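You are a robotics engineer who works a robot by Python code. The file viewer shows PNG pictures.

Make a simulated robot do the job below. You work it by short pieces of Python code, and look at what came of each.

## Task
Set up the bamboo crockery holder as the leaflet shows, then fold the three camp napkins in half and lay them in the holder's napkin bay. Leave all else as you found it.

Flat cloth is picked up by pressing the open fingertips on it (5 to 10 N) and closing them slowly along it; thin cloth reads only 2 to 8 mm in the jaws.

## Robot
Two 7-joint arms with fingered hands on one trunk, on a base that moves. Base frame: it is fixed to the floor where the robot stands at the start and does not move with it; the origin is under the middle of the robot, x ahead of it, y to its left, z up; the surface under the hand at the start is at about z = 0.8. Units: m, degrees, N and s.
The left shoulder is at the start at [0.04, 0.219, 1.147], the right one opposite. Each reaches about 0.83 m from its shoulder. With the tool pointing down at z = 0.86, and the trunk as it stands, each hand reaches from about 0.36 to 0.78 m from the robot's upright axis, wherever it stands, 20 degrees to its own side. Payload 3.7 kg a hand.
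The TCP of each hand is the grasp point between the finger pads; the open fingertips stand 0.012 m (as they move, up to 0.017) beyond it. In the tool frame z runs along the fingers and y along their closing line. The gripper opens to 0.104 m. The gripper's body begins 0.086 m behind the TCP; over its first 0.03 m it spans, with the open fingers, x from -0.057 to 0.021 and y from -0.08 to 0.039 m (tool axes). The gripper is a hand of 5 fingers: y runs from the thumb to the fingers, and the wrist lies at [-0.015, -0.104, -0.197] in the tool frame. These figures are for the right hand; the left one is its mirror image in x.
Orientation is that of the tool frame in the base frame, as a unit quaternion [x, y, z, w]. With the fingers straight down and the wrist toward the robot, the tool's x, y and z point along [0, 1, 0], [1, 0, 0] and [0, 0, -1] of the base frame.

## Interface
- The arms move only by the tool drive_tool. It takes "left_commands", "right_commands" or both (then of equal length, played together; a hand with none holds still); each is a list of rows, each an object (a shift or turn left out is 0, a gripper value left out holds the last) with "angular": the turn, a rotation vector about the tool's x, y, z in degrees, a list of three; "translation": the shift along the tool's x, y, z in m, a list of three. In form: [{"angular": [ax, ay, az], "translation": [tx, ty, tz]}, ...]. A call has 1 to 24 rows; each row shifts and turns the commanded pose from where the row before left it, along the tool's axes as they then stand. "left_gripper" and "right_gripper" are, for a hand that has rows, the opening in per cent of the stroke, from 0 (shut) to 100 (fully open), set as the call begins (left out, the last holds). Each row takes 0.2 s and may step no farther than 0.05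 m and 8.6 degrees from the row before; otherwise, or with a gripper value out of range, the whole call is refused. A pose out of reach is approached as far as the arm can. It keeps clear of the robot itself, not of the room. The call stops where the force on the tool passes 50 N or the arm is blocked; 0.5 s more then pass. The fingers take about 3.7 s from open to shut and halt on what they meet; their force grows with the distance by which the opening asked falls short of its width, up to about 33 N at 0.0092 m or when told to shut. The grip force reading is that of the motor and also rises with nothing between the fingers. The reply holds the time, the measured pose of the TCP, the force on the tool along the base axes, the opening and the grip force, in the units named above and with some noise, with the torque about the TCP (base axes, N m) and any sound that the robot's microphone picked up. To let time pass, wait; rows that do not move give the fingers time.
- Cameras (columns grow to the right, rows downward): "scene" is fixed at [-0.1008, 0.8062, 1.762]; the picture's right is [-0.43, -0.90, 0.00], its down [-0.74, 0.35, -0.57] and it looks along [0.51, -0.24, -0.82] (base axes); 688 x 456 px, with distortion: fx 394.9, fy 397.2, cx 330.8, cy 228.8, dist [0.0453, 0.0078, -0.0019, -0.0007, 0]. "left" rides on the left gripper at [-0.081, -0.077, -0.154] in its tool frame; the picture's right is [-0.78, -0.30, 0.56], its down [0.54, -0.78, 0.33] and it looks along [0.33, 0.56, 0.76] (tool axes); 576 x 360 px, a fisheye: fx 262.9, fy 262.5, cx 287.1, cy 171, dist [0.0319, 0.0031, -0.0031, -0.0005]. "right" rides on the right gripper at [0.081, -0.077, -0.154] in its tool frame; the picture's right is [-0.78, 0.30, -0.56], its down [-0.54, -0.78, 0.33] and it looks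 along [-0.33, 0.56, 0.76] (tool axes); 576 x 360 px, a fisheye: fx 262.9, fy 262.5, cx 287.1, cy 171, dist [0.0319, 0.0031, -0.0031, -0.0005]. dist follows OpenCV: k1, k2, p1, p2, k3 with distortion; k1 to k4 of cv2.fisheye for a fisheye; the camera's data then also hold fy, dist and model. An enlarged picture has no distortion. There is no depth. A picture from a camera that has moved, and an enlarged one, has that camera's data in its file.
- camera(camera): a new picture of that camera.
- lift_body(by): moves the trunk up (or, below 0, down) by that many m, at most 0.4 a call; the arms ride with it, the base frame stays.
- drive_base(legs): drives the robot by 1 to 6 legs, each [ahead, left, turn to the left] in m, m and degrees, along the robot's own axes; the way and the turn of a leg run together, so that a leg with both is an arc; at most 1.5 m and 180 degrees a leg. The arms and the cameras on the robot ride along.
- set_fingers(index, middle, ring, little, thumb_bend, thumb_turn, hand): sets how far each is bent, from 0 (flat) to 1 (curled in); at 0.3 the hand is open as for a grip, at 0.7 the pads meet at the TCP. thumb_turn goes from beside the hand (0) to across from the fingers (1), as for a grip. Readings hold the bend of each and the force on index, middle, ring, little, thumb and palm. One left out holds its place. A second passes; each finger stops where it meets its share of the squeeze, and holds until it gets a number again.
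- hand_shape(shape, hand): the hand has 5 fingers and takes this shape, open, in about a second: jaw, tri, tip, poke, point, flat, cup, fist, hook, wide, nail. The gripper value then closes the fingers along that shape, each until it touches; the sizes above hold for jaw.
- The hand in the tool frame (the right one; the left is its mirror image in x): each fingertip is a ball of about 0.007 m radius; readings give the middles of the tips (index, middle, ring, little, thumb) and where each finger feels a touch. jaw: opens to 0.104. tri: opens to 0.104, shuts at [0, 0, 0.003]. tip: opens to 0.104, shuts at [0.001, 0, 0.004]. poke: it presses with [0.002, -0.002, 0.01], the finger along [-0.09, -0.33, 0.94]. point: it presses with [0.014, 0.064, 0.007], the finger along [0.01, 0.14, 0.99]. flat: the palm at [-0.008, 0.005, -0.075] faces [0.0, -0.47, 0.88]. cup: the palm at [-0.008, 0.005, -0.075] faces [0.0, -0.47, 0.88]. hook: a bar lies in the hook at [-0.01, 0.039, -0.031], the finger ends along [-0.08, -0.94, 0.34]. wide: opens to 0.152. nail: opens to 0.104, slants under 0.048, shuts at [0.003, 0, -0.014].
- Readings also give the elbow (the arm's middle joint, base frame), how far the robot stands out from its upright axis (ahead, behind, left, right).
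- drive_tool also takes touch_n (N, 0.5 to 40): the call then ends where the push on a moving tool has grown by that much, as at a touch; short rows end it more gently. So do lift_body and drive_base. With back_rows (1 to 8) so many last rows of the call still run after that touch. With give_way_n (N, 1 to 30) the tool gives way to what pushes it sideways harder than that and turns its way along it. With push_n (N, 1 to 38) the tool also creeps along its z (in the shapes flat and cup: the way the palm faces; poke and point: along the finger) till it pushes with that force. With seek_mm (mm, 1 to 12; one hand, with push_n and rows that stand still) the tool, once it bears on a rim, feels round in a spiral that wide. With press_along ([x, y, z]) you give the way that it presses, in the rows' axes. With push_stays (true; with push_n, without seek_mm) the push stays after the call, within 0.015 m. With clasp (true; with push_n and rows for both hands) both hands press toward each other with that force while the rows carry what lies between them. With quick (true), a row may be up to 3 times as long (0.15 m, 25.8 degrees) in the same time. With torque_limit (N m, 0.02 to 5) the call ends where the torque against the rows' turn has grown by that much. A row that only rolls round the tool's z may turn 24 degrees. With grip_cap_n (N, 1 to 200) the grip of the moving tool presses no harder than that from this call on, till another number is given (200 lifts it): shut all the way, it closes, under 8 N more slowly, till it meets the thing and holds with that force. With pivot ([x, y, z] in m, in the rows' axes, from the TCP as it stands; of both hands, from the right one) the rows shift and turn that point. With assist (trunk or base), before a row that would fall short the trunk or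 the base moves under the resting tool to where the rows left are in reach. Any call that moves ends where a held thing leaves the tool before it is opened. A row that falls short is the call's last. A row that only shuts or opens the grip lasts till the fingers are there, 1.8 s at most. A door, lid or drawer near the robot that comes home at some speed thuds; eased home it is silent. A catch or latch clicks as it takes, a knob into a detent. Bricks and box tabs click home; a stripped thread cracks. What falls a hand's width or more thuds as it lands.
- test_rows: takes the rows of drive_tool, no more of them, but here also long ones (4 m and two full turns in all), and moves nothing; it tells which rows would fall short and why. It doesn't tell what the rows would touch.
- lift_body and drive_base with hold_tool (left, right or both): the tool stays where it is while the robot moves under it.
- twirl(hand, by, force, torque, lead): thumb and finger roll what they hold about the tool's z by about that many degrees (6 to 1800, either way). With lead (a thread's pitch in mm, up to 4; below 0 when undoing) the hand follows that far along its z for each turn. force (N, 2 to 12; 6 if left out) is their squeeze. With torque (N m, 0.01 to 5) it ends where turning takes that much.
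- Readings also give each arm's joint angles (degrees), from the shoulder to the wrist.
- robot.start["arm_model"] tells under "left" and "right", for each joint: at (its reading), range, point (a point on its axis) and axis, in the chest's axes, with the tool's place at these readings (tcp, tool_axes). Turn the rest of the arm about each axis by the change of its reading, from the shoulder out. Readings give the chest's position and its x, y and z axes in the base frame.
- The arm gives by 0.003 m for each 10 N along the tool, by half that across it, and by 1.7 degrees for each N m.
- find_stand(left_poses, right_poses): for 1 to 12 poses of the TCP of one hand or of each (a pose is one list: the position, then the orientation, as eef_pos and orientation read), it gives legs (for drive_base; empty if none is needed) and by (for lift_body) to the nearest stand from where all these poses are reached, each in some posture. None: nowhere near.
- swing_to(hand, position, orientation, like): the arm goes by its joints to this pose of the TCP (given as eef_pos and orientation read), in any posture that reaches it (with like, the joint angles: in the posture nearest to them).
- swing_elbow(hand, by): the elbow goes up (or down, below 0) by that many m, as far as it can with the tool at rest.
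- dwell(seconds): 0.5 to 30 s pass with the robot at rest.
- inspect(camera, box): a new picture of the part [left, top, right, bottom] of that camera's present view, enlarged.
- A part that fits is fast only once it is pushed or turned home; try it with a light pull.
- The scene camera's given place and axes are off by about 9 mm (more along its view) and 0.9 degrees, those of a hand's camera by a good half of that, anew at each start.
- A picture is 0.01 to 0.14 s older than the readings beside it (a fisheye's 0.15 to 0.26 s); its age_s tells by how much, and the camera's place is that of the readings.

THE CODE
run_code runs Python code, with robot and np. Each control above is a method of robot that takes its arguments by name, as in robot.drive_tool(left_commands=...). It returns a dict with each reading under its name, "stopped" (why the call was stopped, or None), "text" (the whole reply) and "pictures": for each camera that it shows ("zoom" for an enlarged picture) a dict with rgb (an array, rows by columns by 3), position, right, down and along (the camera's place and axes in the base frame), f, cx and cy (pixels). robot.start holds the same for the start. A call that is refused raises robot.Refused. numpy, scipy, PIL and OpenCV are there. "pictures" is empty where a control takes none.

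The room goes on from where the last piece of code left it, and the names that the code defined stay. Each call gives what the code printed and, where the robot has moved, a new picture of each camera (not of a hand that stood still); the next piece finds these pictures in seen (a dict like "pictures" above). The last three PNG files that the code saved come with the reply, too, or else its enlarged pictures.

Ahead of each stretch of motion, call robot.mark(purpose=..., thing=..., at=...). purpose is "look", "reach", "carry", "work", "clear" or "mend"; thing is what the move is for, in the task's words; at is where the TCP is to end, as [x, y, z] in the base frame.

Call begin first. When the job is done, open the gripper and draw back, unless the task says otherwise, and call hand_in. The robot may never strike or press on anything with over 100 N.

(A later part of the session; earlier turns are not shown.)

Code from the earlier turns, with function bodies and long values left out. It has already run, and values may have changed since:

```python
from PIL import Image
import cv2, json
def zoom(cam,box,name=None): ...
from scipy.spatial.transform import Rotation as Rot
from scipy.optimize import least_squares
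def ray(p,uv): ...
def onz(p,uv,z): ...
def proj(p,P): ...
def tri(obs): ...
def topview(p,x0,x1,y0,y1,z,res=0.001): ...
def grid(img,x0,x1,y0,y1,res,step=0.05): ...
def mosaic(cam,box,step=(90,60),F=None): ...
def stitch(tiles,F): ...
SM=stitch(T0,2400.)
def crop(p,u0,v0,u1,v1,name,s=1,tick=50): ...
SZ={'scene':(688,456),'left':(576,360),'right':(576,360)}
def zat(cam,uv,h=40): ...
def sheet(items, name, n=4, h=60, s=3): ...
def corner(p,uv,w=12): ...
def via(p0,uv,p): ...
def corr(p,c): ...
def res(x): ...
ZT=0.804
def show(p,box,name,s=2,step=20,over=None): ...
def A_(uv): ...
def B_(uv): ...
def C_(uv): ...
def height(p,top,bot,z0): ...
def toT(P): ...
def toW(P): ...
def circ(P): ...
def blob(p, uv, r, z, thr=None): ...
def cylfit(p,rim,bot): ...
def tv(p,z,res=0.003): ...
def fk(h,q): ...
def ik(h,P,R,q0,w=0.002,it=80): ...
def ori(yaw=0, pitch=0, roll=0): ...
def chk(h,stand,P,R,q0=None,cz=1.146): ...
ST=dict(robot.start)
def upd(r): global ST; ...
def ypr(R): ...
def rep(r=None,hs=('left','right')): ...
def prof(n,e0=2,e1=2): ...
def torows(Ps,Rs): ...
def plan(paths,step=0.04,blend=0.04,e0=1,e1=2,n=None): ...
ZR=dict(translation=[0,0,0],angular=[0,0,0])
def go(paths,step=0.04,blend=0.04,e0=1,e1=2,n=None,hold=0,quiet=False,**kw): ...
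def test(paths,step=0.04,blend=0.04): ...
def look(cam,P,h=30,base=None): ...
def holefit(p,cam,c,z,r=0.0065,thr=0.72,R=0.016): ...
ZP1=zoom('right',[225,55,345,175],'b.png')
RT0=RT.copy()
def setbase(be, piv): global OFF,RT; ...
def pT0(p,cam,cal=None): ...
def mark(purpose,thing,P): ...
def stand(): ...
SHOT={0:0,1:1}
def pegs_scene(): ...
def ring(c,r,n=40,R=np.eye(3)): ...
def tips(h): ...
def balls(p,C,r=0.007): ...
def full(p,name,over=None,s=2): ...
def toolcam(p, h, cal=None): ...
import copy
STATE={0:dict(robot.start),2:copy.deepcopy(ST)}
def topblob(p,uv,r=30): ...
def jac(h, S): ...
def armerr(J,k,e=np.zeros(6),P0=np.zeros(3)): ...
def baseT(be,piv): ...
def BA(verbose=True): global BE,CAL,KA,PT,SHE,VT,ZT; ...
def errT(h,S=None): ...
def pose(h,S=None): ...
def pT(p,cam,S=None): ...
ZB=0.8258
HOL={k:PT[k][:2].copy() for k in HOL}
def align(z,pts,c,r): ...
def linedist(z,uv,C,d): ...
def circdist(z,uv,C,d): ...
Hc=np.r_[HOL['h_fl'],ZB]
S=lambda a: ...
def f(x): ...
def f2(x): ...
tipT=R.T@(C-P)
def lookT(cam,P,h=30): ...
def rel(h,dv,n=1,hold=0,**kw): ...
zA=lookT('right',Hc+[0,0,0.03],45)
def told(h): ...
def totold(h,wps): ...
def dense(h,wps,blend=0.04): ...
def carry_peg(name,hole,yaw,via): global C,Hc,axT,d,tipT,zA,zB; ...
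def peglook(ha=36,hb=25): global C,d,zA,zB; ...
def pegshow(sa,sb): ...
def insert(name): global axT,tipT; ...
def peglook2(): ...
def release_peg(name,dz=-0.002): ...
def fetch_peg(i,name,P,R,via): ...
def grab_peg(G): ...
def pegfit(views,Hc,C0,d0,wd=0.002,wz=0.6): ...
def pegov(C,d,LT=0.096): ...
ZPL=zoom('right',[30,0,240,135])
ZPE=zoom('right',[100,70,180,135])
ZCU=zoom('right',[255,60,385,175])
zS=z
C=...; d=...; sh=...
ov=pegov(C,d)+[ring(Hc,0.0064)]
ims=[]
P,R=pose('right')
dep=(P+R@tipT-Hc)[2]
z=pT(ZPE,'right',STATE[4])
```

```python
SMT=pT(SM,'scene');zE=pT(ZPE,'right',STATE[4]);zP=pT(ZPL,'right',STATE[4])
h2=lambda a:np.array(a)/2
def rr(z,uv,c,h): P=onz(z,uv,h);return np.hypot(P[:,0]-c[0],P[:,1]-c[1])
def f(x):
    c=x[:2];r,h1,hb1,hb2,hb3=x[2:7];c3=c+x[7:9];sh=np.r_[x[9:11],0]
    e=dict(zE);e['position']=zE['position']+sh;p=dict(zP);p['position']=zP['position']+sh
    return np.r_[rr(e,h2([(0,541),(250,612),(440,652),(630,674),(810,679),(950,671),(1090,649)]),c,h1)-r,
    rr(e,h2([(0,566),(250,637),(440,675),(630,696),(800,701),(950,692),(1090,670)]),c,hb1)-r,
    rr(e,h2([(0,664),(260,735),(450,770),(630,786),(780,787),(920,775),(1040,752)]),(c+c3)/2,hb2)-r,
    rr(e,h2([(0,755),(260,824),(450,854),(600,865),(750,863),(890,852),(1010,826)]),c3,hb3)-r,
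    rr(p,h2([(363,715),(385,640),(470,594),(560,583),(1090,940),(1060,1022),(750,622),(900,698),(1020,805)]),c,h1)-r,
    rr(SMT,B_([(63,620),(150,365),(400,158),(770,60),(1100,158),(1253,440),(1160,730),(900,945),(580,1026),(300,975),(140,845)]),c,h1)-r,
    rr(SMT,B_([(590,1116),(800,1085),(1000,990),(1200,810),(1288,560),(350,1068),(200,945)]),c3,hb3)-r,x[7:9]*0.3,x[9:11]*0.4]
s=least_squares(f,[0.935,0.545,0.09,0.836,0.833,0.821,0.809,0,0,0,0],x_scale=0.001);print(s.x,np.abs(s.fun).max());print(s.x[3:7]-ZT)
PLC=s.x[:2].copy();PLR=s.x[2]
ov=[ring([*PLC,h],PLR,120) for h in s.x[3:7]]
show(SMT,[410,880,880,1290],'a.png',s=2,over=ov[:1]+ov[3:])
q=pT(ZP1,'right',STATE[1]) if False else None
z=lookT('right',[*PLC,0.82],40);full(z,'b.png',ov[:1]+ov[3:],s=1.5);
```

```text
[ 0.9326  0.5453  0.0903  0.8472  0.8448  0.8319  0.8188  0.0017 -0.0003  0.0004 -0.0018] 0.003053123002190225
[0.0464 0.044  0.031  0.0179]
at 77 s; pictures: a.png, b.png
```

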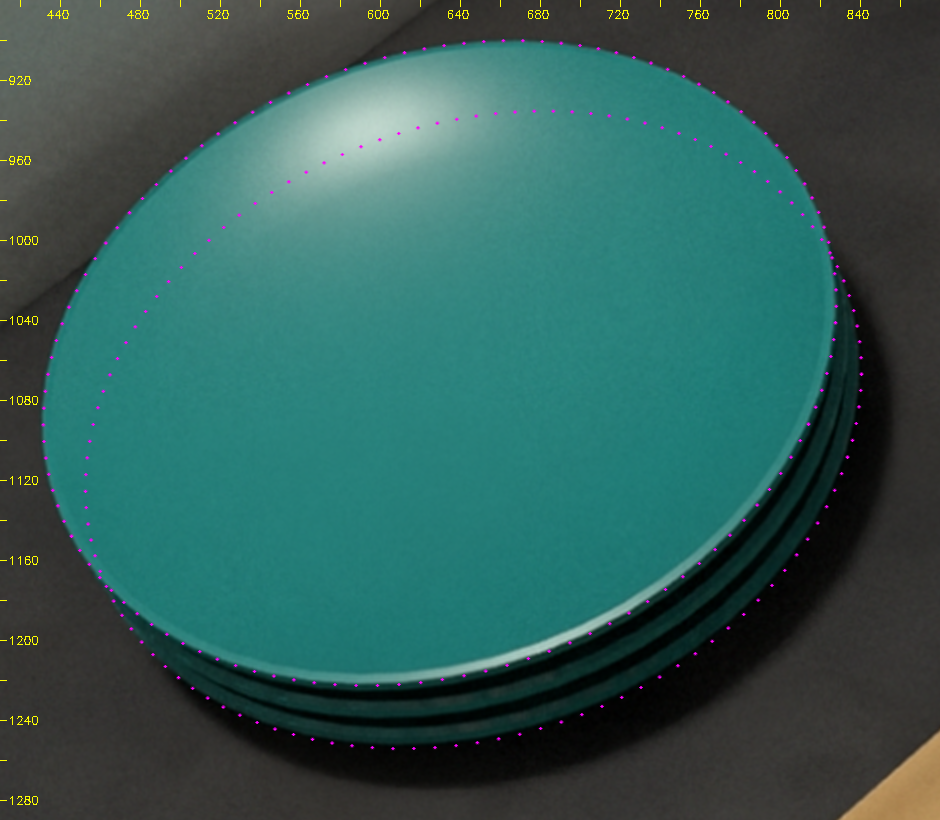

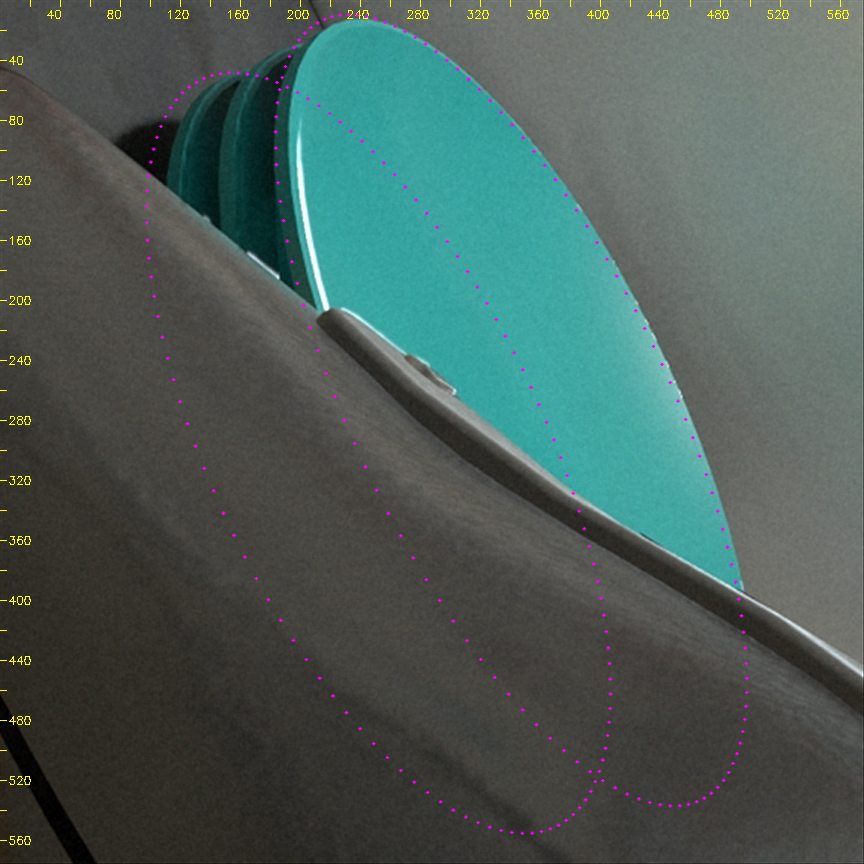

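```python
DEST=np.mean([HOL[k] for k in HOL],0);print(DEST,stand())
def clasp_poses(c,z,gam=0,rR=4,rL=16,out=0.0,half=0.035,pitch=1.6):
    o={}
    for h,sg,ro in [('right',1,rR),('left',-1,rL)]:
        ti=np.array([sg*0.006,half,0.0042]);tt=np.array([0,-half,0.002])
        R=ori(0,pitch,sg*ro);ch=R@(ti-tt);yaw=-np.degrees(np.arctan2(ch[1],ch[0]))+gam
        R=ori(yaw,pitch,sg*ro);mid=R@((ti+tt)/2);rad=np.sqrt(0.097**2-half**2)+out
        n=Rot.from_euler('z',gam,degrees=True).apply([0,-sg,0]);o[h]=(np.r_[c[:2],z]+rad*n-mid,R)
    return o
qR=[76,35,-82,79,-128,61,-129];qL=[65,5,-54,36,50,-46,30]
for st,cz,cz2 in [((0.201,0.55,-0.4),1.146,1.146),((0.201,0.55,-0.4),1.08,1.18),((0.225,0.55,0),1.146,1.146),((0.225,0.55,0),1.13,1.23),((0.225,0.51,0),1.13,1.23),((0.23,0.52,8),1.13,1.23)]:
    print(st,cz)
    for nm,c,z,gam,czz in [('pick',PLC,0.811,st[2]+3,cz),('up',DEST,0.92,0,cz2),('down',DEST,0.836,0,cz2)]:
        o=clasp_poses(c,z,gam)
        print('  ',nm,[(h[0],chk(h,st,*o[h],q0=qR if h=='right' else qL,cz=czz)[0].round(0).tolist(),round(chk(h,st,*o[h],q0=qR if h=='right' else qL,cz=czz)[1],4)) for h in o])
```

```text
[0.6028 0.638 ] [ 0.2014  0.5499 -0.4306]
(0.201, 0.55, -0.4) 1.146
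   pick [('r', [75.0, -5.0, -77.0, 10.0, -119.0, 41.0, -155.0], np.float64(0.0002)), ('l', [66.0, 8.0, -56.0, 36.0, 42.0, -46.0, 40.0], np.float64(0.0002))]
   up [('r', [76.0, 20.0, -83.0, 124.0, -139.0, 105.0, -79.0], np.float64(0.0002)), ('l', [40.0, 63.0, -44.0, 139.0, 44.0, -78.0, 76.0], np.float64(0.0))]
   down [('r', [66.0, 21.0, -90.0, 120.0, -153.0, 98.0, -80.0], np.float64(0.0001)), ('l', [28.0, 62.0, -50.0, 134.0, 28.0, -67.0, 77.0], np.float64(0.0001))]
(0.201, 0.55, -0.4) 1.08
   pick [('r', [80.0, 4.0, -79.0, 30.0, -122.0, 51.0, -145.0], np.float64(0.0001)), ('l', [70.0, 11.0, -56.0, 45.0, 43.0, -55.0, 43.0], np.float64(0.0))]
   up [('r', [72.0, 20.0, -86.0, 123.0, -145.0, 102.0, -79.0], np.float64(0.0001)), ('l', [35.0, 63.0, -47.0, 138.0, 37.0, -73.0, 77.0], np.float64(0.0))]
   down [('r', [62.0, 21.0, -92.0, 117.0, -158.0, 95.0, -80.0], np.float64(0.0001)), ('l', [24.0, 61.0, -52.0, 130.0, 22.0, -62.0, 78.0], np.float64(0.0001))]
(0.225, 0.55, 0) 1.146
   pick [('r', [73.0, 9.0, -82.0, 40.0, -128.0, 48.0, -136.0], np.float64(0.0)), ('l', [62.0, 13.0, -58.0, 50.0, 38.0, -51.0, 48.0], np.float64(0.0))]
   up [('r', [75.0, 19.0, -84.0, 129.0, -139.0, 109.0, -76.0], np.float64(0.0)), ('l', [39.0, 65.0, -44.0, 141.0, 45.0, -77.0, 76.0], np.float64(0.0123))]
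   down [('r', [64.0, 21.0, -91.0, 124.0, -154.0, 102.0, -77.0], np.float64(0.0)), ('l', [26.0, 64.0, -51.0, 138.0, 25.0, -67.0, 80.0], np.float64(0.0))]
(0.225, 0.55, 0) 1.13
   pick [('r', [75.0, 10.0, -82.0, 42.0, -128.0, 50.0, -135.0], np.float64(0.0002)), ('l', [63.0, 13.0, -57.0, 52.0, 39.0, -53.0, 48.0], np.float64(0.0))]
   up [('r', [64.0, 21.0, -91.0, 124.0, -154.0, 102.0, -77.0], np.float64(0.0)), ('l', [26.0, 64.0, -51.0, 138.0, 25.0, -67.0, 80.0], np.float64(0.0))]
   down [('r', [64.0, 19.0, -105.0, 116.0, -161.0, 90.0, -68.0], np.float64(0.0)), ('l', [16.0, 59.0, -54.0, 127.0, 12.0, -57.0, 81.0], np.float64(0.0001))]
(0.225, 0.51, 0) 1.13
   pick [('r', [75.0, 4.0, -82.0, 37.0, -129.0, 50.0, -134.0], np.float64(0.0001)), ('l', [62.0, 18.0, -56.0, 54.0, 41.0, -52.0, 44.0], np.float64(0.0))]
   up [('r', [65.0, 13.0, -91.0, 119.0, -154.0, 104.0, -76.0], np.float64(0.0)), ('l', [22.0, 73.0, -47.0, 137.0, 29.0, -57.0, 79.0], np.float64(0.0))]
   down [('r', [61.0, 13.0, -102.0, 110.0, -161.0, 93.0, -70.0], np.float64(0.0001)), ('l', [13.0, 66.0, -51.0, 126.0, 15.0, -49.0, 81.0], np.float64(0.0001))]
(0.23, 0.52, 8) 1.13
   pick [('r', [74.0, 21.0, -81.0, 51.0, -125.0, 49.0, -138.0], np.float64(0.0)), ('l', [64.0, 6.0, -60.0, 49.0, 33.0, -54.0, 55.0], np.float64(0.0001))]
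   up [('r', [63.0, 22.0, -91.0, 126.0, -154.0, 108.0, -71.0], np.float64(0.0)), ('l', [30.0, 59.0, -52.0, 132.0, 32.0, -64.0, 69.0], np.float64(0.0001))]
   down [('r', [62.0, 21.0, -105.0, 117.0, -161.0, 96.0, -63.0], np.float64(0.0001)), ('l', [21.0, 55.0, -55.0, 122.0, 20.0, -54.0, 70.0], np.float64(0.0))]
at 77 s; pictures: none, as the robot has not moved
```

```python
H4=Hc.copy()
P,R=release_peg('peg 4',0.007)
o=clasp_poses(PLC,0.94,gam=2,out=0.007,half=0.030)
mark('reach','plates',o['right'][0]-[0,0,0.128])
r=upd(robot.hand_shape(shape='tip',hand='left'));print(ST['left_fingertips'],ST['left_bend'])
P,R=pose('right')
paths={'right':[(P+[0,0,0.08],R),([0.72,0.47,0.965],ori(20)),o['right']],'left':[([0.60,0.92,1.04],ori(-3)),([0.78,0.76,0.99],ori(0,0,-10)),o['left']]}
print({h:(o[h][0],ypr(o[h][1])) for h in o});test(paths)
```

```text
[[0.0003, 0.0581, 0.0018], [0.0085, -0.0028, -0.0419], [0.0246, -0.0084, -0.051], [0.0374, -0.009, -0.0569], [0.0002, -0.059, 0.002]] [0.31, 0.9, 0.92, 0.93, 0.3, 0.97]
{'right': (array([0.9358, 0.4429, 0.9429]), array([-3.8,  1.6,  4. ])), 'left': (array([0.9286, 0.6481, 0.9422]), array([  8.1,   1.6, -16. ]))}
16 every row is in reach
left fingertips at the last pose, as now bent (base frame): [[0.614, 1.018, 0.94], [0.55, 1.001, 0.983], [0.538, 1.014, 0.986], [0.529, 1.023, 0.989], [0.516, 0.953, 0.937]]
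right fingertips at the last pose, as now bent (base frame): [[0.683, 0.816, 0.942], [0.689, 0.8, 0.94], [0.695, 0.784, 0.943], [0.704, 0.77, 0.954], [0.63, 0.789, 0.941]]
at 79 s; pictures: scene, right, left
```

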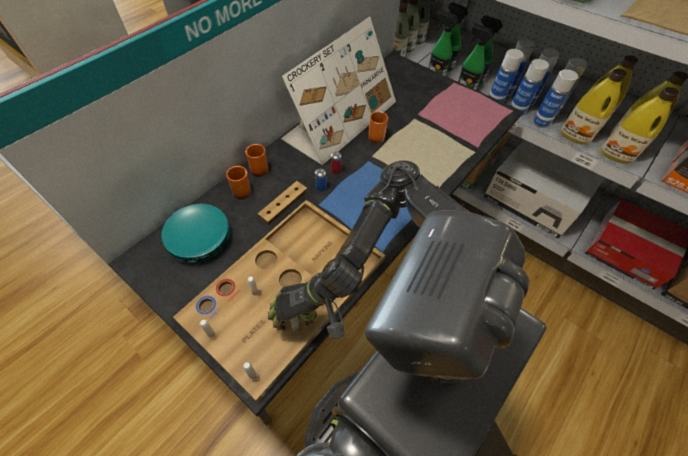

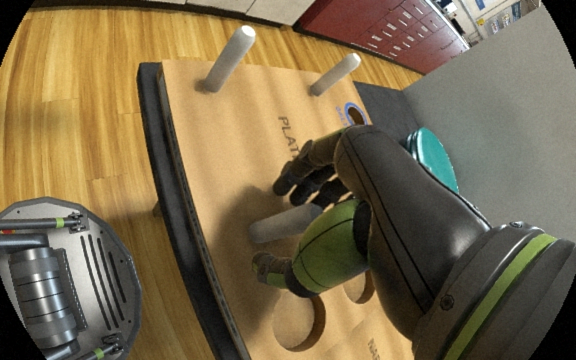

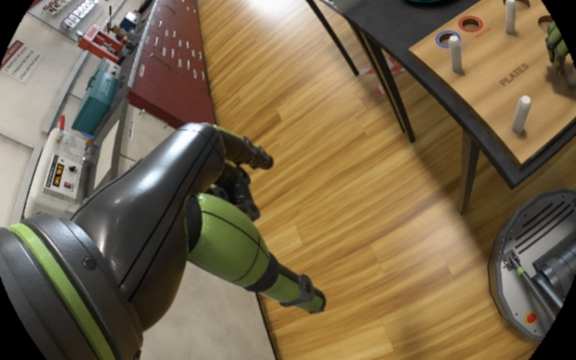

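```python
TI={'right':np.array([0.006,0.03,0.0042]),'left':np.array([0.0,0.03,0.004])};TT={'right':np.array([-0.0005,-0.031,0.0022]),'left':np.array([0.0005,-0.031,0.0022])}
def clasp_poses(c,z,gam=0,rR=4,rL=16,out=0.0,pitch=1.8):
    o={}
    for h,sg,ro in [('right',1,rR),('left',-1,rL)]:
        ti,tt=TI[h],TT[h];half=np.linalg.norm(ti-tt)/2
        R=ori(0,pitch,sg*ro);ch=R@(ti-tt);yaw=-np.degrees(np.arctan2(ch[1],ch[0]))+gam
        R=ori(yaw,pitch,sg*ro);mid=R@((ti+tt)/2);rad=np.sqrt(0.097**2-half**2)+out
        n=Rot.from_euler('z',gam,degrees=True).apply([0,-sg,0]);o[h]=(np.r_[c[:2],z]+rad*n-mid,R)
    return o
o=clasp_poses(PLC,0.935,gam=2,out=0.007)
paths={'right':[(P+[0,0,0.085],R),([0.72,0.47,0.965],ori(20)),o['right']],'left':[([0.60,0.92,1.04],ori(-3)),([0.78,0.76,0.99],ori(0,0,-10)),o['left']]}
r=go(paths,blend=0.025,right_gripper=44,left_gripper=44);print(ST['left_elbow']@RT0,ST['right_elbow']@RT0,ST['chest position'],ST['left_fingertips'],ST['right_fingertips'])
```

```text
stopped: None t 85.8 {"left joints allow a turn about the tool's z of": [40.0, -40.0], "right joints allow a turn about the tool's z of": [30.0, -20.0]}
right P [0.9362 0.4428 0.9367] ypr [-4.2  1.7  4.2] F [-0.1  0.4  0. ] T [-0.05 -0.01 -0.03] gap 0.0456 gf 0.1 ff [0.1, 0.0, 0.0, 0.1, 0.0, 0.0] q [84.7, 9.7, -77.9, 40.8, -121.9, 59.0, -140.1]
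left P [0.9295 0.6443 0.9381] ypr [  2.8   2.  -15.8] F [0.1 0.  0.1] T [-0.    0.02  0.  ] gap 0.0458 gf 0.0 ff [0.0, 0.0, 0.0, 0.1, 0.0, 0.1] q [72.1, 12.6, -48.6, 49.4, 43.7, -63.1, 35.0]
[0.545  0.8253 1.063 ] [0.5533 0.2983 1.1218] [-0.0465, 0.5891, 1.1458] [[-0.0003, 0.0295, 0.0043], [0.0096, -0.0049, -0.0472], [0.0249, -0.007, -0.0549], [0.0365, -0.0084, -0.0608], [-0.0002, -0.0311, 0.0035]] [[0.0055, 0.0301, 0.0041], [-0.0109, 0.0303, 0.0053], [-0.0287, 0.0297, -0.0004], [-0.0426, 0.0313, -0.0126], [0.0007, -0.0308, 0.0037]]
at 86 s; pictures: scene, right, left
```

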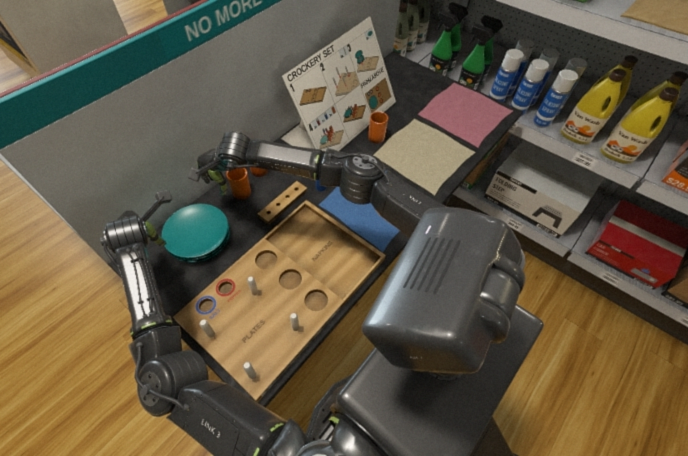

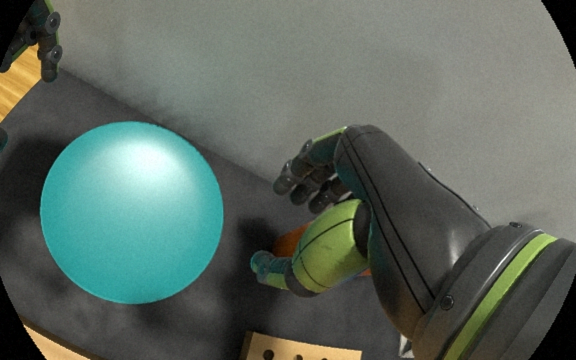

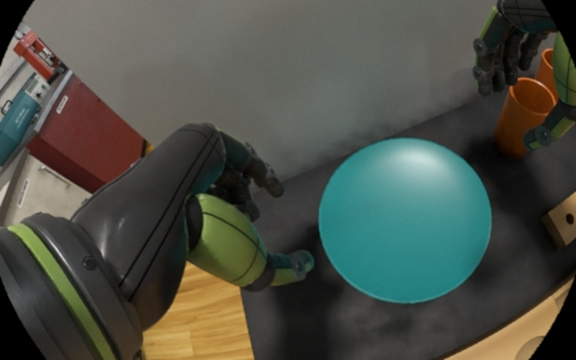

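```python
STATE[5]=copy.deepcopy(ST);SHOT[5]=1
def tealedge(z,thr=18):
    im=cv2.GaussianBlur(z['rgb'].astype(np.float32),(0,0),0.8);t=(im[...,1]+im[...,2])/2-im[...,0]
    m=((t>thr)|(im.min(2)>170)).astype(np.uint8);m=cv2.morphologyEx(m,cv2.MORPH_OPEN,np.ones((3,3)))
    c=max(cv2.findContours(m,0,1)[0],key=cv2.contourArea)[:,0,:].astype(float);return c[::max(1,len(c)//150)]
ZR5=zoom('right',[30,110,235,315]);ZL5=zoom('left',[305,125,505,315])
ims=[];EDG={}
for h,Z in [('right',ZR5),('left',ZL5)]:
    z=pT(Z,h);e=tealedge(z,30);EDG[h]=(z,e)
    def f(x): return rr(z,e,x[:2],x[2])-PLR
    s=least_squares(f,[*PLC,0.845],loss='cauchy',f_scale=0.0005,x_scale=0.001);print(h,s.x,np.median(np.abs(s.fun)),z['position'])
    ims.append(full(z,None,[ring(s.x,PLR,60)],s=1.2))
Image.fromarray(np.hstack(ims)).save('a.png')
z=lookT('scene',[0.93,0.545,0.9],62);full(z,'b.png',balls(z,tips('right'))+balls(z,tips('left')[[0,4]]),s=2);ZS5=z['raw']
```

```text
right [0.9299 0.5493 0.8469] 0.00015346021568819757 [0.8642 0.5128 1.0963]
left [0.9317 0.5445 0.8502] 0.00013173309048715443 [0.8497 0.6039 1.1055]
at 86 s; pictures: a.png, b.png
```

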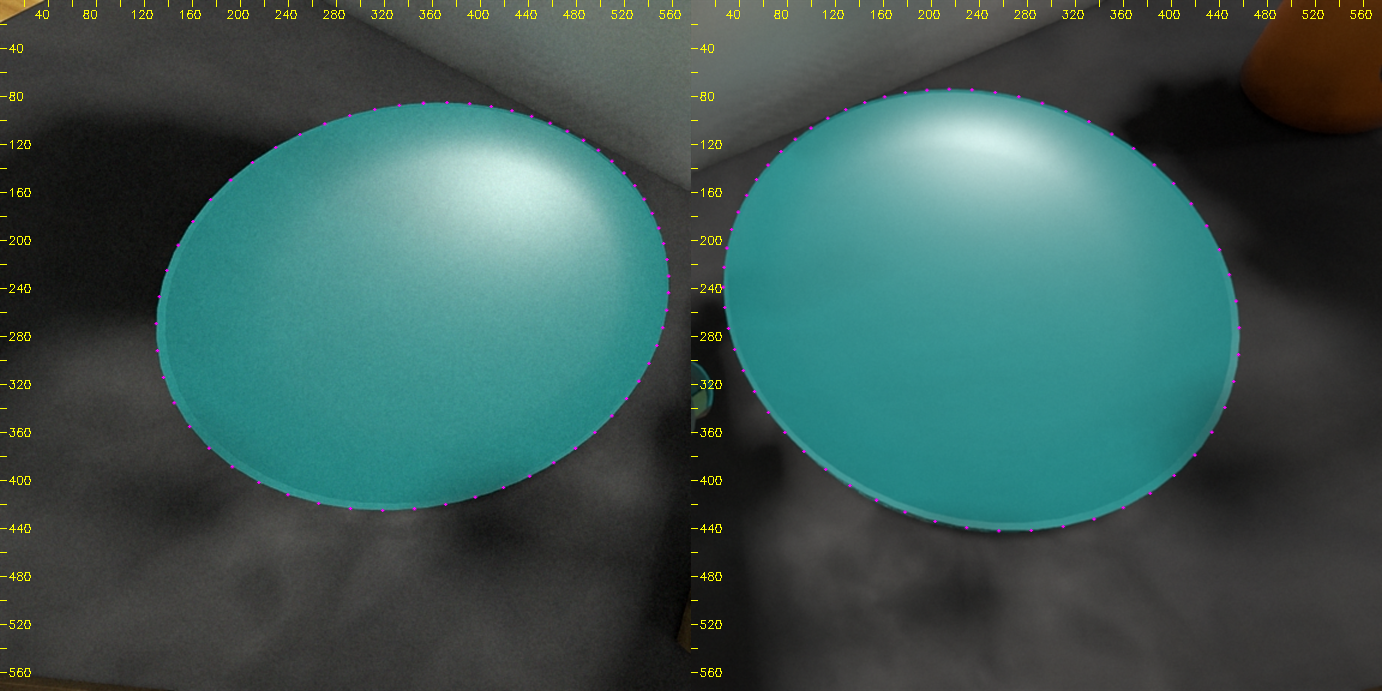

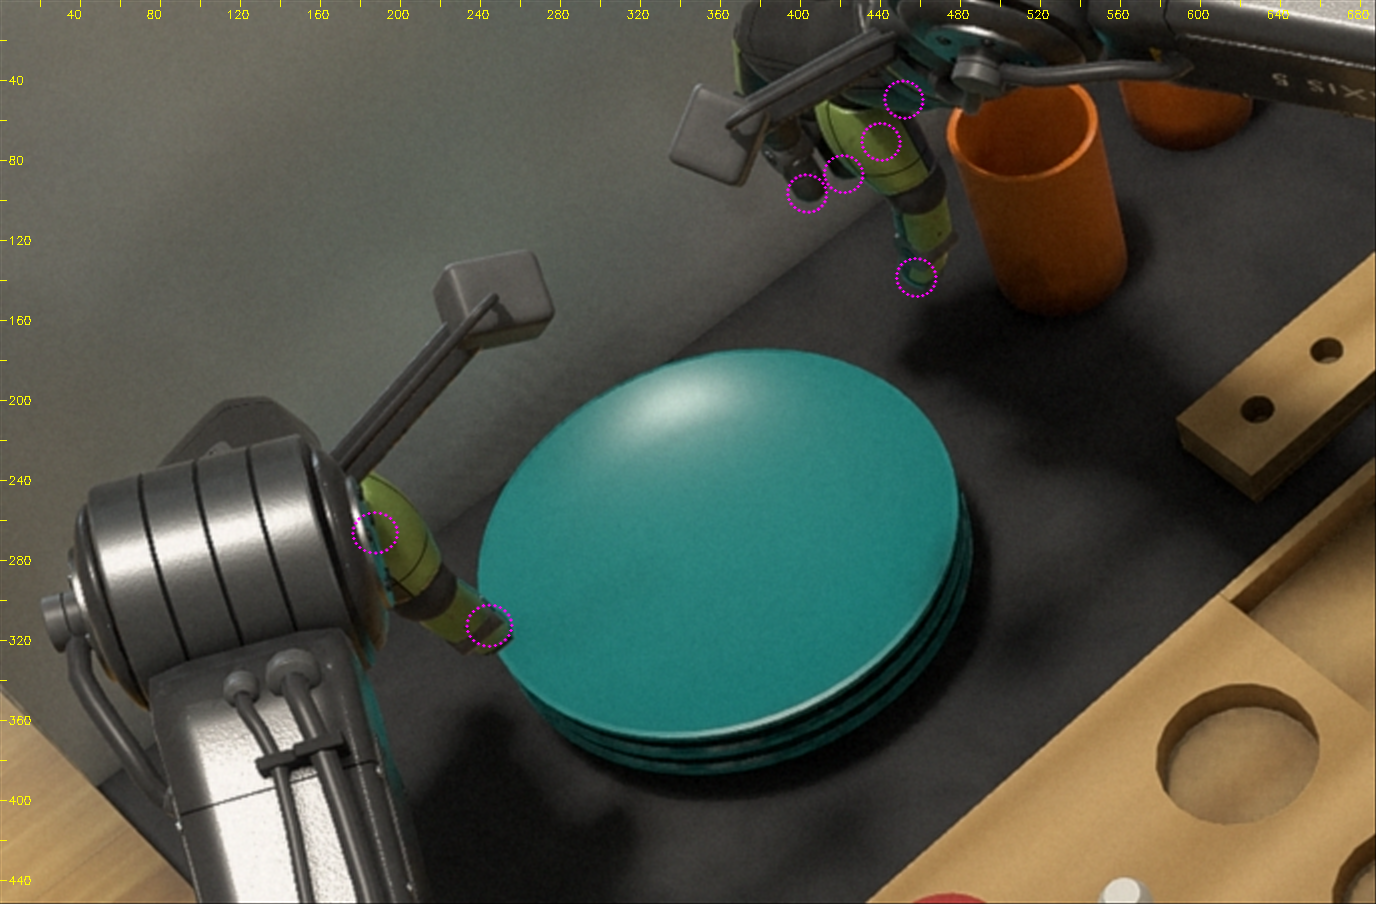

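```python
def cylfitT(p,rim,bot,hb=0.003,dr=0.001):
    def f(x):
        a,b,r,h=x;return np.r_[rr(p,rim,(a,b),ZT+h)-r,rr(p,bot,(a,b),ZT+hb)-r+dr]
    c=onz(p,bot,ZT).mean(0);s=least_squares(f,[c[0]+.02,c[1],.028,.09]);return s.x
CUP=[cylfitT(SMT,A_([(38,405),(175,302),(288,385),(150,487),(85,332),(250,453)]),A_([(135,672),(215,708),(290,683),(333,625)])),
cylfitT(SMT,A_([(272,132),(398,39),(508,115),(380,207),(315,68),(470,177)]),A_([(350,402),(430,435),(500,413),(541,362)])),
cylfitT(SMT,2*np.array([(843,191),(870,173),(898,190),(870,208)]),2*np.array([(842,255),(865,266),(887,255)]))]
SHK=[cylfitT(SMT,A_([(1112,388),(1246,385),(1178,436)]),A_([(1122,575),(1182,608),(1240,580)]),0.001,0),cylfitT(SMT,A_([(1304,180),(1434,178),(1368,224)]),A_([(1308,370),(1366,400),(1424,368)]),0.001,0)]
WELL=[circ(onz(SMT,C_(pts),ZB)) for pts in [[(511,160),(585,97),(647,148),(572,214),(540,112),(625,192)],[(656,278),(730,211),(795,268),(720,336),(685,226),(770,316)],[(810,402),(885,333),(954,397),(880,467),(835,350),(930,447)],[(288,330),(338,284),(378,318),(328,364)],[(171,435),(222,386),(263,421),(212,471)]]]
print(np.array(CUP),np.array(SHK),WELL)
def cylov(c): return [ring([c[0],c[1],ZT+c[3]],c[2],50),ring([c[0],c[1],ZT+0.003],c[2]-0.001,50)]
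z=pT(ZCU,'right',STATE[4]);full(z,'a.png',cylov(CUP[0])+cylov(CUP[1]),s=1.3)
z=pT(zoom('left',[455,0,575,160]),'left');z['rgb']=np.clip(z['rgb']*1.7,0,255).astype(np.uint8)
P,R=pose('right');box=[P+R@[-0.058,y,zz] for y in np.linspace(-0.04,0.05,10) for zz in (-0.04,-0.06,-0.08)]
full(z,'b.png',cylov(CUP[0])+balls(z,tips('right')),s=1.7);
```

```text
[[ 0.9657  0.3491  0.0301  0.0889]
 [ 0.9904  0.2492  0.0296  0.0895]
 [ 0.7918 -0.1245  0.0295  0.0877]] [[0.7909 0.1716 0.0168 0.0681]
 [0.8009 0.0849 0.0168 0.0681]] [(array([0.7234, 0.4776]), np.float64(0.03026037884921572)), (array([0.632 , 0.4777]), np.float64(0.030223764655890887)), (array([0.5401, 0.478 ]), np.float64(0.030535164728452878)), (array([0.7441, 0.6056]), np.float64(0.01914144943459886)), (array([0.7446, 0.6695]), np.float64(0.019140363824875304))]
at 86 s; pictures: a.png, b.png
```

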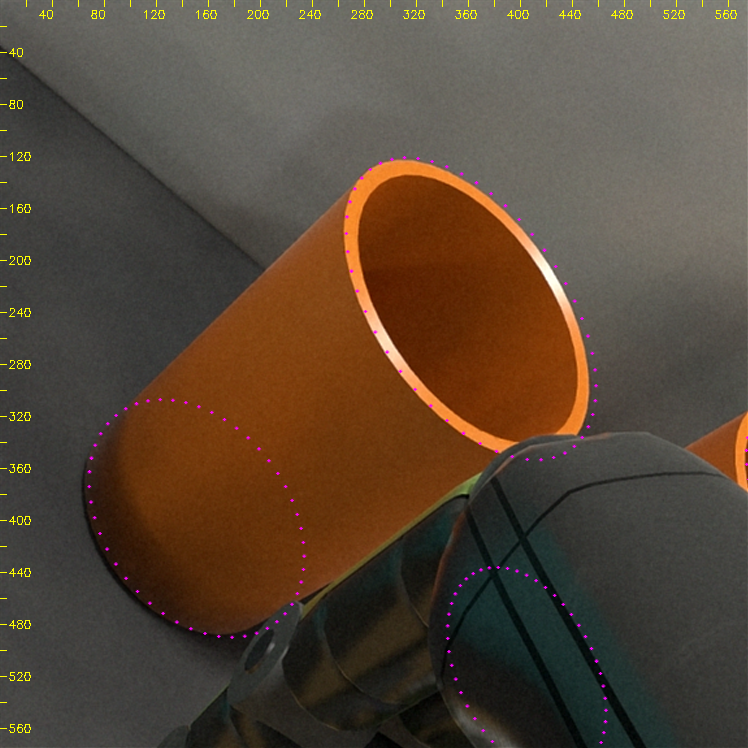

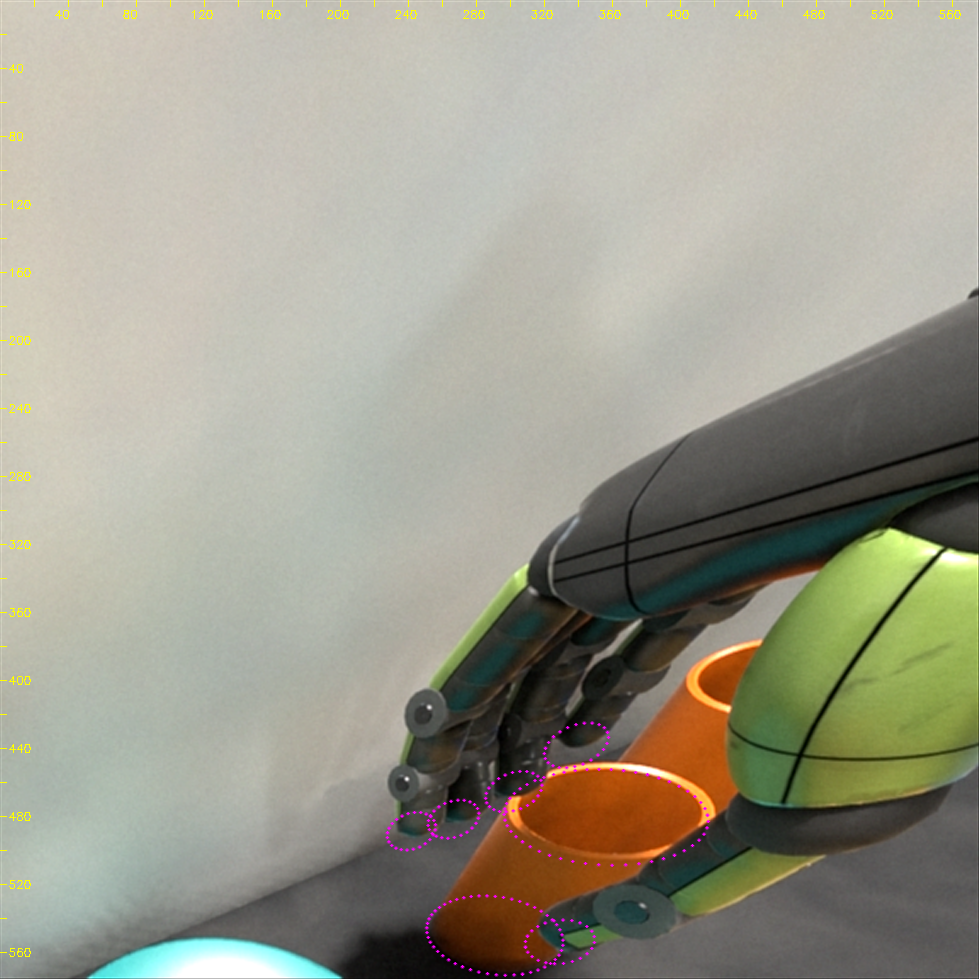

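```python
r=upd(robot.lift_body(by=-0.06));rep(r);print(ST['left_elbow']@RT0,ST['right_elbow']@RT0,ST['chest position'])
def platefit(h,guess,hh=None):
    p=robot.camera(camera=h)['pictures'][h];z=pT(p,h);uv=proj(z,ring(guess,0.095,60));W,H=SZ[h]
    lo=np.maximum(uv.min(0)-8,0);hi=np.minimum(uv.max(0)+8,[W,H])
    Z=zoom(h,[*lo,*hi]);z=pT(Z,h);e=tealedge(z,30);Hh,Ww=z['rgb'].shape[:2]
    e=e[(e[:,0]>3)&(e[:,1]>3)&(e[:,0]<Ww-4)&(e[:,1]<Hh-4)]
    s=least_squares(lambda x:rr(z,e,x[:2],x[2])-PLR,guess,loss='cauchy',f_scale=0.0005,x_scale=0.001)
    print(h,'plate',s.x,'med res',np.median(np.abs(s.fun)))
    return s.x,z
PF={};ims=[]
for h in ('right','left'):
    PF[h],z=platefit(h,[*PLC,0.848]);ims.append(full(z,None,[ring(PF[h],PLR,60)]+balls(z,tips(h)[[0,4]]),s=1.2))
Image.fromarray(np.hstack(ims)).save('a.png')
```

```text
stopped: None t 87.2 {}
left P [0.9302 0.6444 0.8796] ypr [  2.8   2.  -15.8] F [ 0.2 -0.1  0.3] T [0.02 0.02 0.01] gap 0.0458 gf 0.1 ff [0.0, 0.0, 0.1, 0.0, 0.1, 0.1] q [72.8, 12.9, -50.2, 48.8, 45.1, -62.5, 35.3]
right P [0.9362 0.4426 0.8778] ypr [-4.2  1.7  4.2] F [ 0.4  0.5 -0.2] T [-0.05  0.04 -0.02] gap 0.0456 gf 0.1 ff [0.1, 0.0, 0.0, 0.0, 0.1, 0.1] q [84.5, 9.5, -76.8, 40.6, -122.6, 59.3, -140.5]
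[0.5453 0.8263 1.007 ] [0.5536 0.2992 1.061 ] [-0.0473, 0.589, 1.0861]
right plate [0.9309 0.5485 0.8487] med res 0.00020466485010096902
left plate [0.9324 0.544  0.852 ] med res 0.00018487719689311288
at 87 s; pictures: scene, right, left, a.png
```

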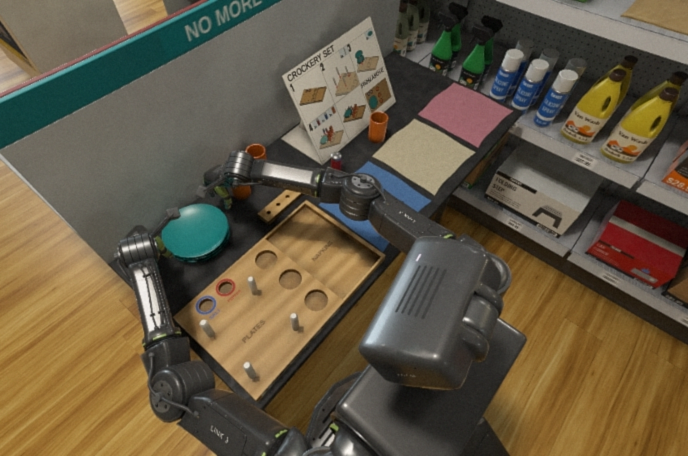

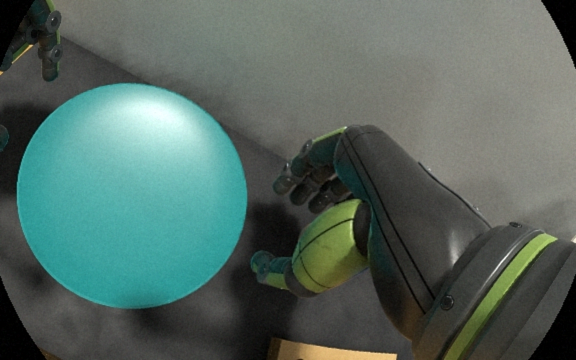

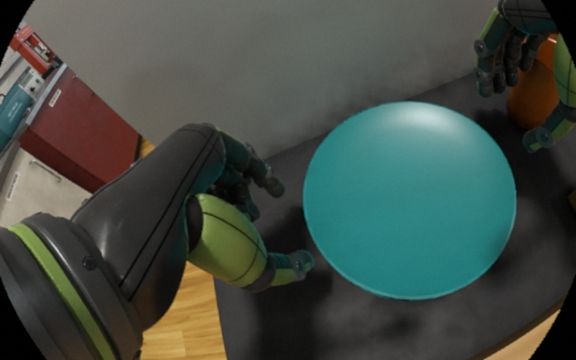

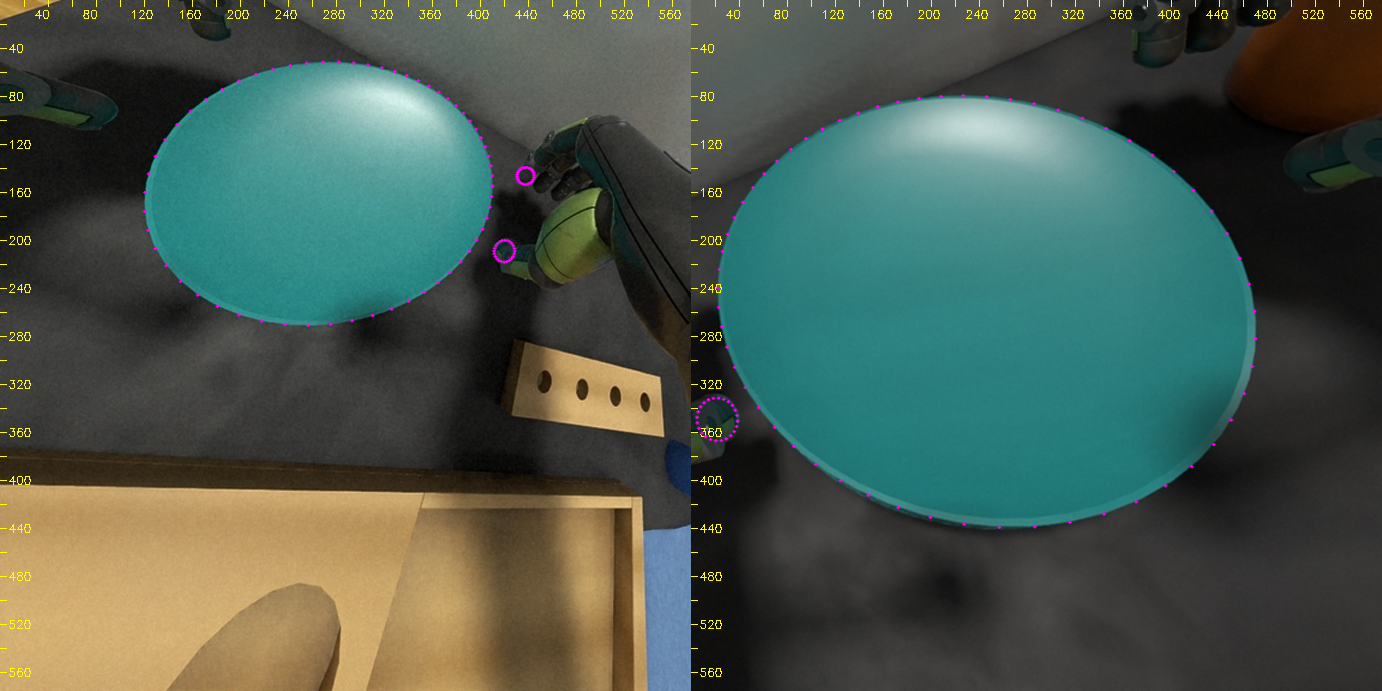

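```python
o={'right':clasp_poses(PF['right'],0.8155,gam=2,rR=2.5,rL=17,out=0.004)['right'],'left':clasp_poses(PF['left'],0.818,gam=2,rR=2.5,rL=17,out=0.004)['left']}
paths={h:[(o[h][0]+[0,0,0.043],o[h][1]),o[h]] for h in o}
test(paths)
r=go(paths,step=0.012,blend=0.005,touch_n=5,e0=0,e1=1);print(ST['left_elbow']@RT0,ST['right_elbow']@RT0,ST['chest position'])
z=lookT('scene',[0.93,0.545,0.83],55);z['rgb']=np.clip(z['rgb']*1.8,0,255).astype(np.uint8);full(z,'b.png',balls(z,tips('right')[[0,4]])+balls(z,tips('left')[[0,4]]),s=2)
print(tips('right'),tips('left')[[0,4]])
```

```text
2 every row is in reach
left fingertips at the last pose, as now bent (base frame): [[0.596, 0.993, 0.815], [0.554, 0.997, 0.86], [0.542, 1.011, 0.863], [0.536, 1.021, 0.865], [0.542, 0.964, 0.814]]
right fingertips at the last pose, as now bent (base frame): [[0.68, 0.823, 0.817], [0.686, 0.807, 0.816], [0.692, 0.791, 0.82], [0.699, 0.777, 0.831], [0.626, 0.795, 0.816]]
stopped: None t 90.1 {"left joints allow a turn about the tool's z of": [30.0, -40.0], "right joints allow a turn about the tool's z of": [20.0, -20.0]}
right P [0.9349 0.4494 0.817 ] ypr [-4.3  1.8  2.5] F [ 0.4  0.4 -0.3] T [-0.03  0.03 -0.01] gap 0.0456 gf 0.0 ff [0.1, 0.0, 0.0, 0.0, 0.1, 0.1] q [79.8, 6.8, -79.8, 37.0, -125.6, 53.9, -138.4]
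left P [0.929  0.6396 0.8196] ypr [  2.8   1.7 -17.1] F [-0.  -0.1  0.2] T [0.01 0.   0.02] gap 0.0458 gf 0.1 ff [0.1, 0.1, 0.1, 0.0, 0.0, 0.1] q [67.5, 11.7, -50.0, 45.9, 43.9, -55.7, 34.4]
[0.5379 0.8197 0.979 ] [0.552  0.3143 1.034 ] [-0.0471, 0.589, 1.0862]
[[0.9654 0.4528 0.8141]
 [0.9645 0.4365 0.8122]
 [0.9624 0.4185 0.8171]
 [0.9626 0.4041 0.8287]
 [0.9044 0.4525 0.8124]] [[0.9587 0.6396 0.8164]
 [0.8981 0.6369 0.8153]]
at 90 s; pictures: scene, right, left, b.png
```

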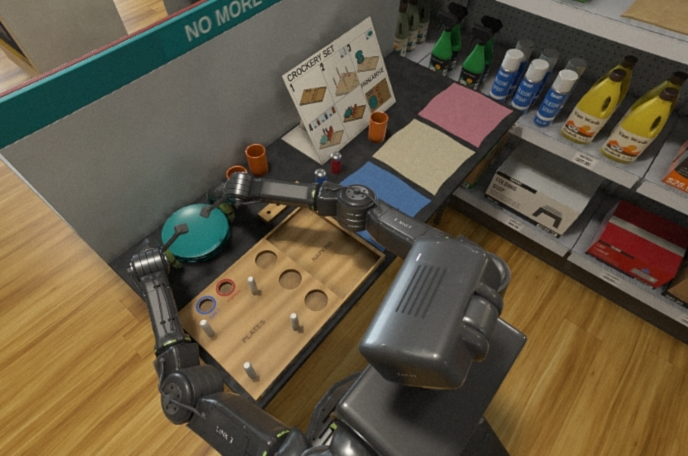

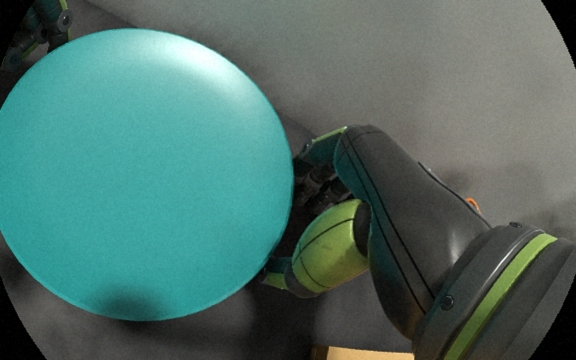

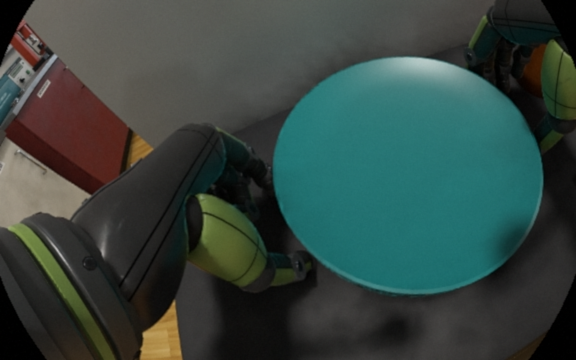

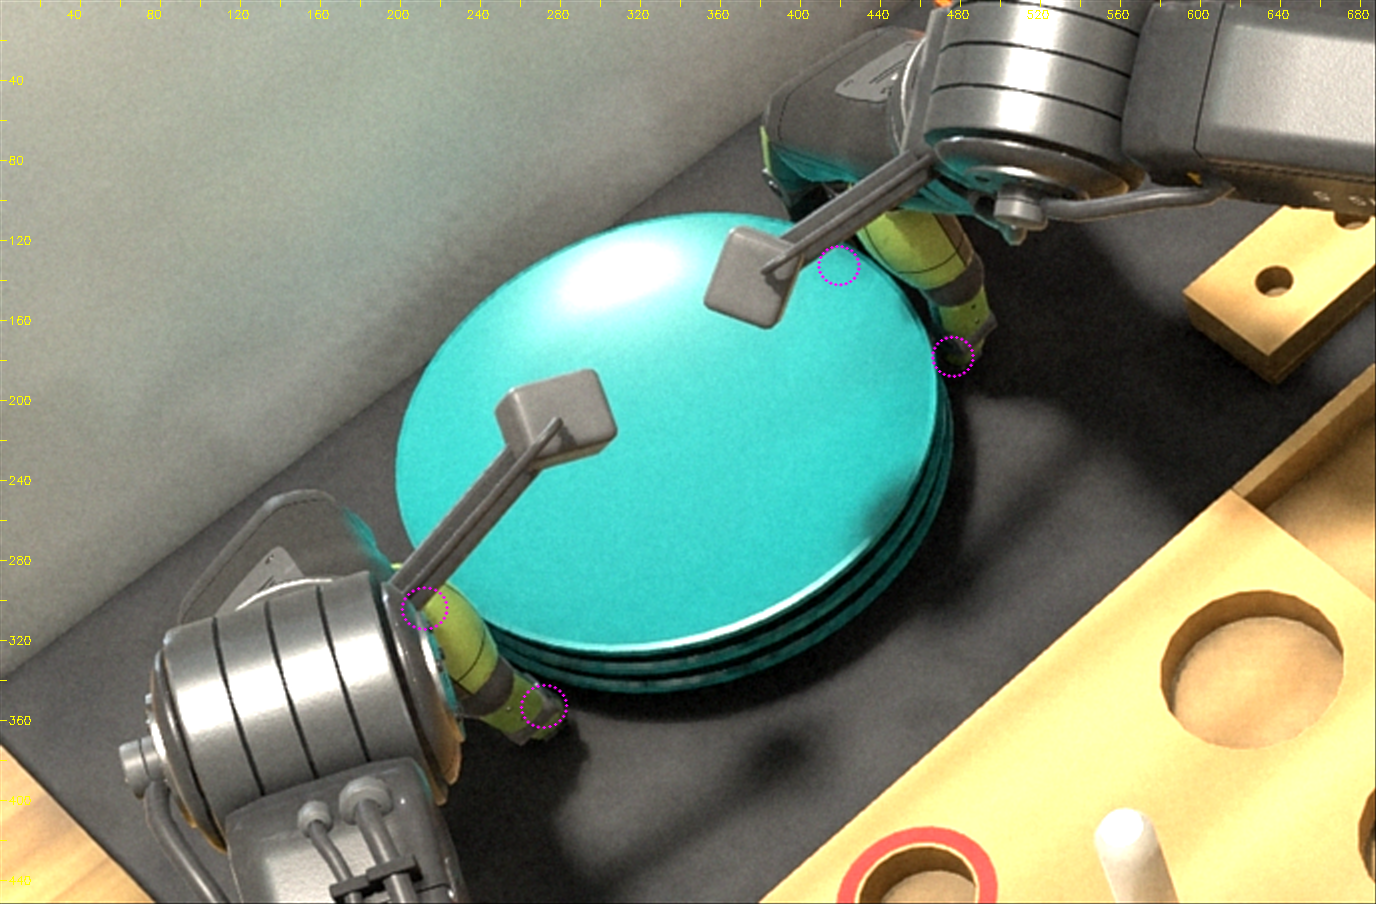

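```python
def pivot_mid():
    Pr,Rr=pose('right');Pl,Rl=pose('left');return (Rr.T@((Pl-Pr)/2)).round(4).tolist()
Pb={h:pose(h)[0] for h in ('left','right')};Fb={h:np.array(ST[h+'_contact_force'])@RT0 for h in Pb}
mark('work','plates',Pb['right']+[0,0.004,0])
r=upd(robot.drive_tool(left_commands=[ZR]*8,right_commands=[ZR]*8,push_n=12,clasp=True,pivot=pivot_mid()));rep(r)
print({h:pose(h)[0]-Pb[h] for h in Pb},ST['left_fingertips'],ST['right_fingertips'])
z=lookT('scene',[0.93,0.545,0.83],55);z['rgb']=np.clip(z['rgb']*1.8,0,255).astype(np.uint8);full(z,'b.png',balls(z,tips('right')[[0,4]])+balls(z,tips('left')[[0,4]]),s=2);
```

```text
stopped: None t 92.2 {'left_mean force': [-3.38, 6.98, 0.24], 'left_touch': [[-0.0044, 0.0326, -0.0023], None, None, None, [-0.0035, -0.0323, -0.005]], 'right_mean force': [3.08, -7.38, 0.1], 'right_touch': [[0.011, 0.0314, -0.0015], None, None, None, [0.0025, -0.0332, -0.0047]], "left joints allow a turn about the tool's z of": [30.0, -40.0], "right joints allow a turn about the tool's z of": [20.0, -20.0]}
left P [0.9298 0.629  0.8188] ypr [  3.2   1.6 -16.6] F [-0.  12.7 -0.2] T [-0.07  0.03 -0.04] gap 0.0458 gf 0.0 ff [6.1, 0.0, 0.0, 0.0, 6.7, 0.1] q [68.1, 9.8, -50.2, 44.1, 42.5, -55.6, 35.4]
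right P [0.9345 0.4596 0.816 ] ypr [-4.5  1.5  2. ] F [ -1.  -13.2   0.4] T [0.02 0.01 0.15] gap 0.0463 gf 0.0 ff [4.2, 0.0, 0.0, 0.1, 9.2, 0.1] q [80.0, 4.6, -80.2, 34.7, -125.9, 54.1, -138.0]
{'left': array([ 0.0008, -0.0106, -0.0008]), 'right': array([-0.0004,  0.0102, -0.001 ])} [[0.0007, 0.0319, 0.0041], [0.0096, -0.0049, -0.0472], [0.0249, -0.007, -0.0549], [0.0365, -0.0084, -0.0608], [0.0022, -0.0311, 0.0031]] [[0.0055, 0.0301, 0.0041], [-0.0109, 0.0303, 0.0053], [-0.0287, 0.0297, -0.0004], [-0.0426, 0.0313, -0.0126], [-0.0018, -0.032, 0.0031]]
at 92 s; pictures: scene, right, left, b.png
```

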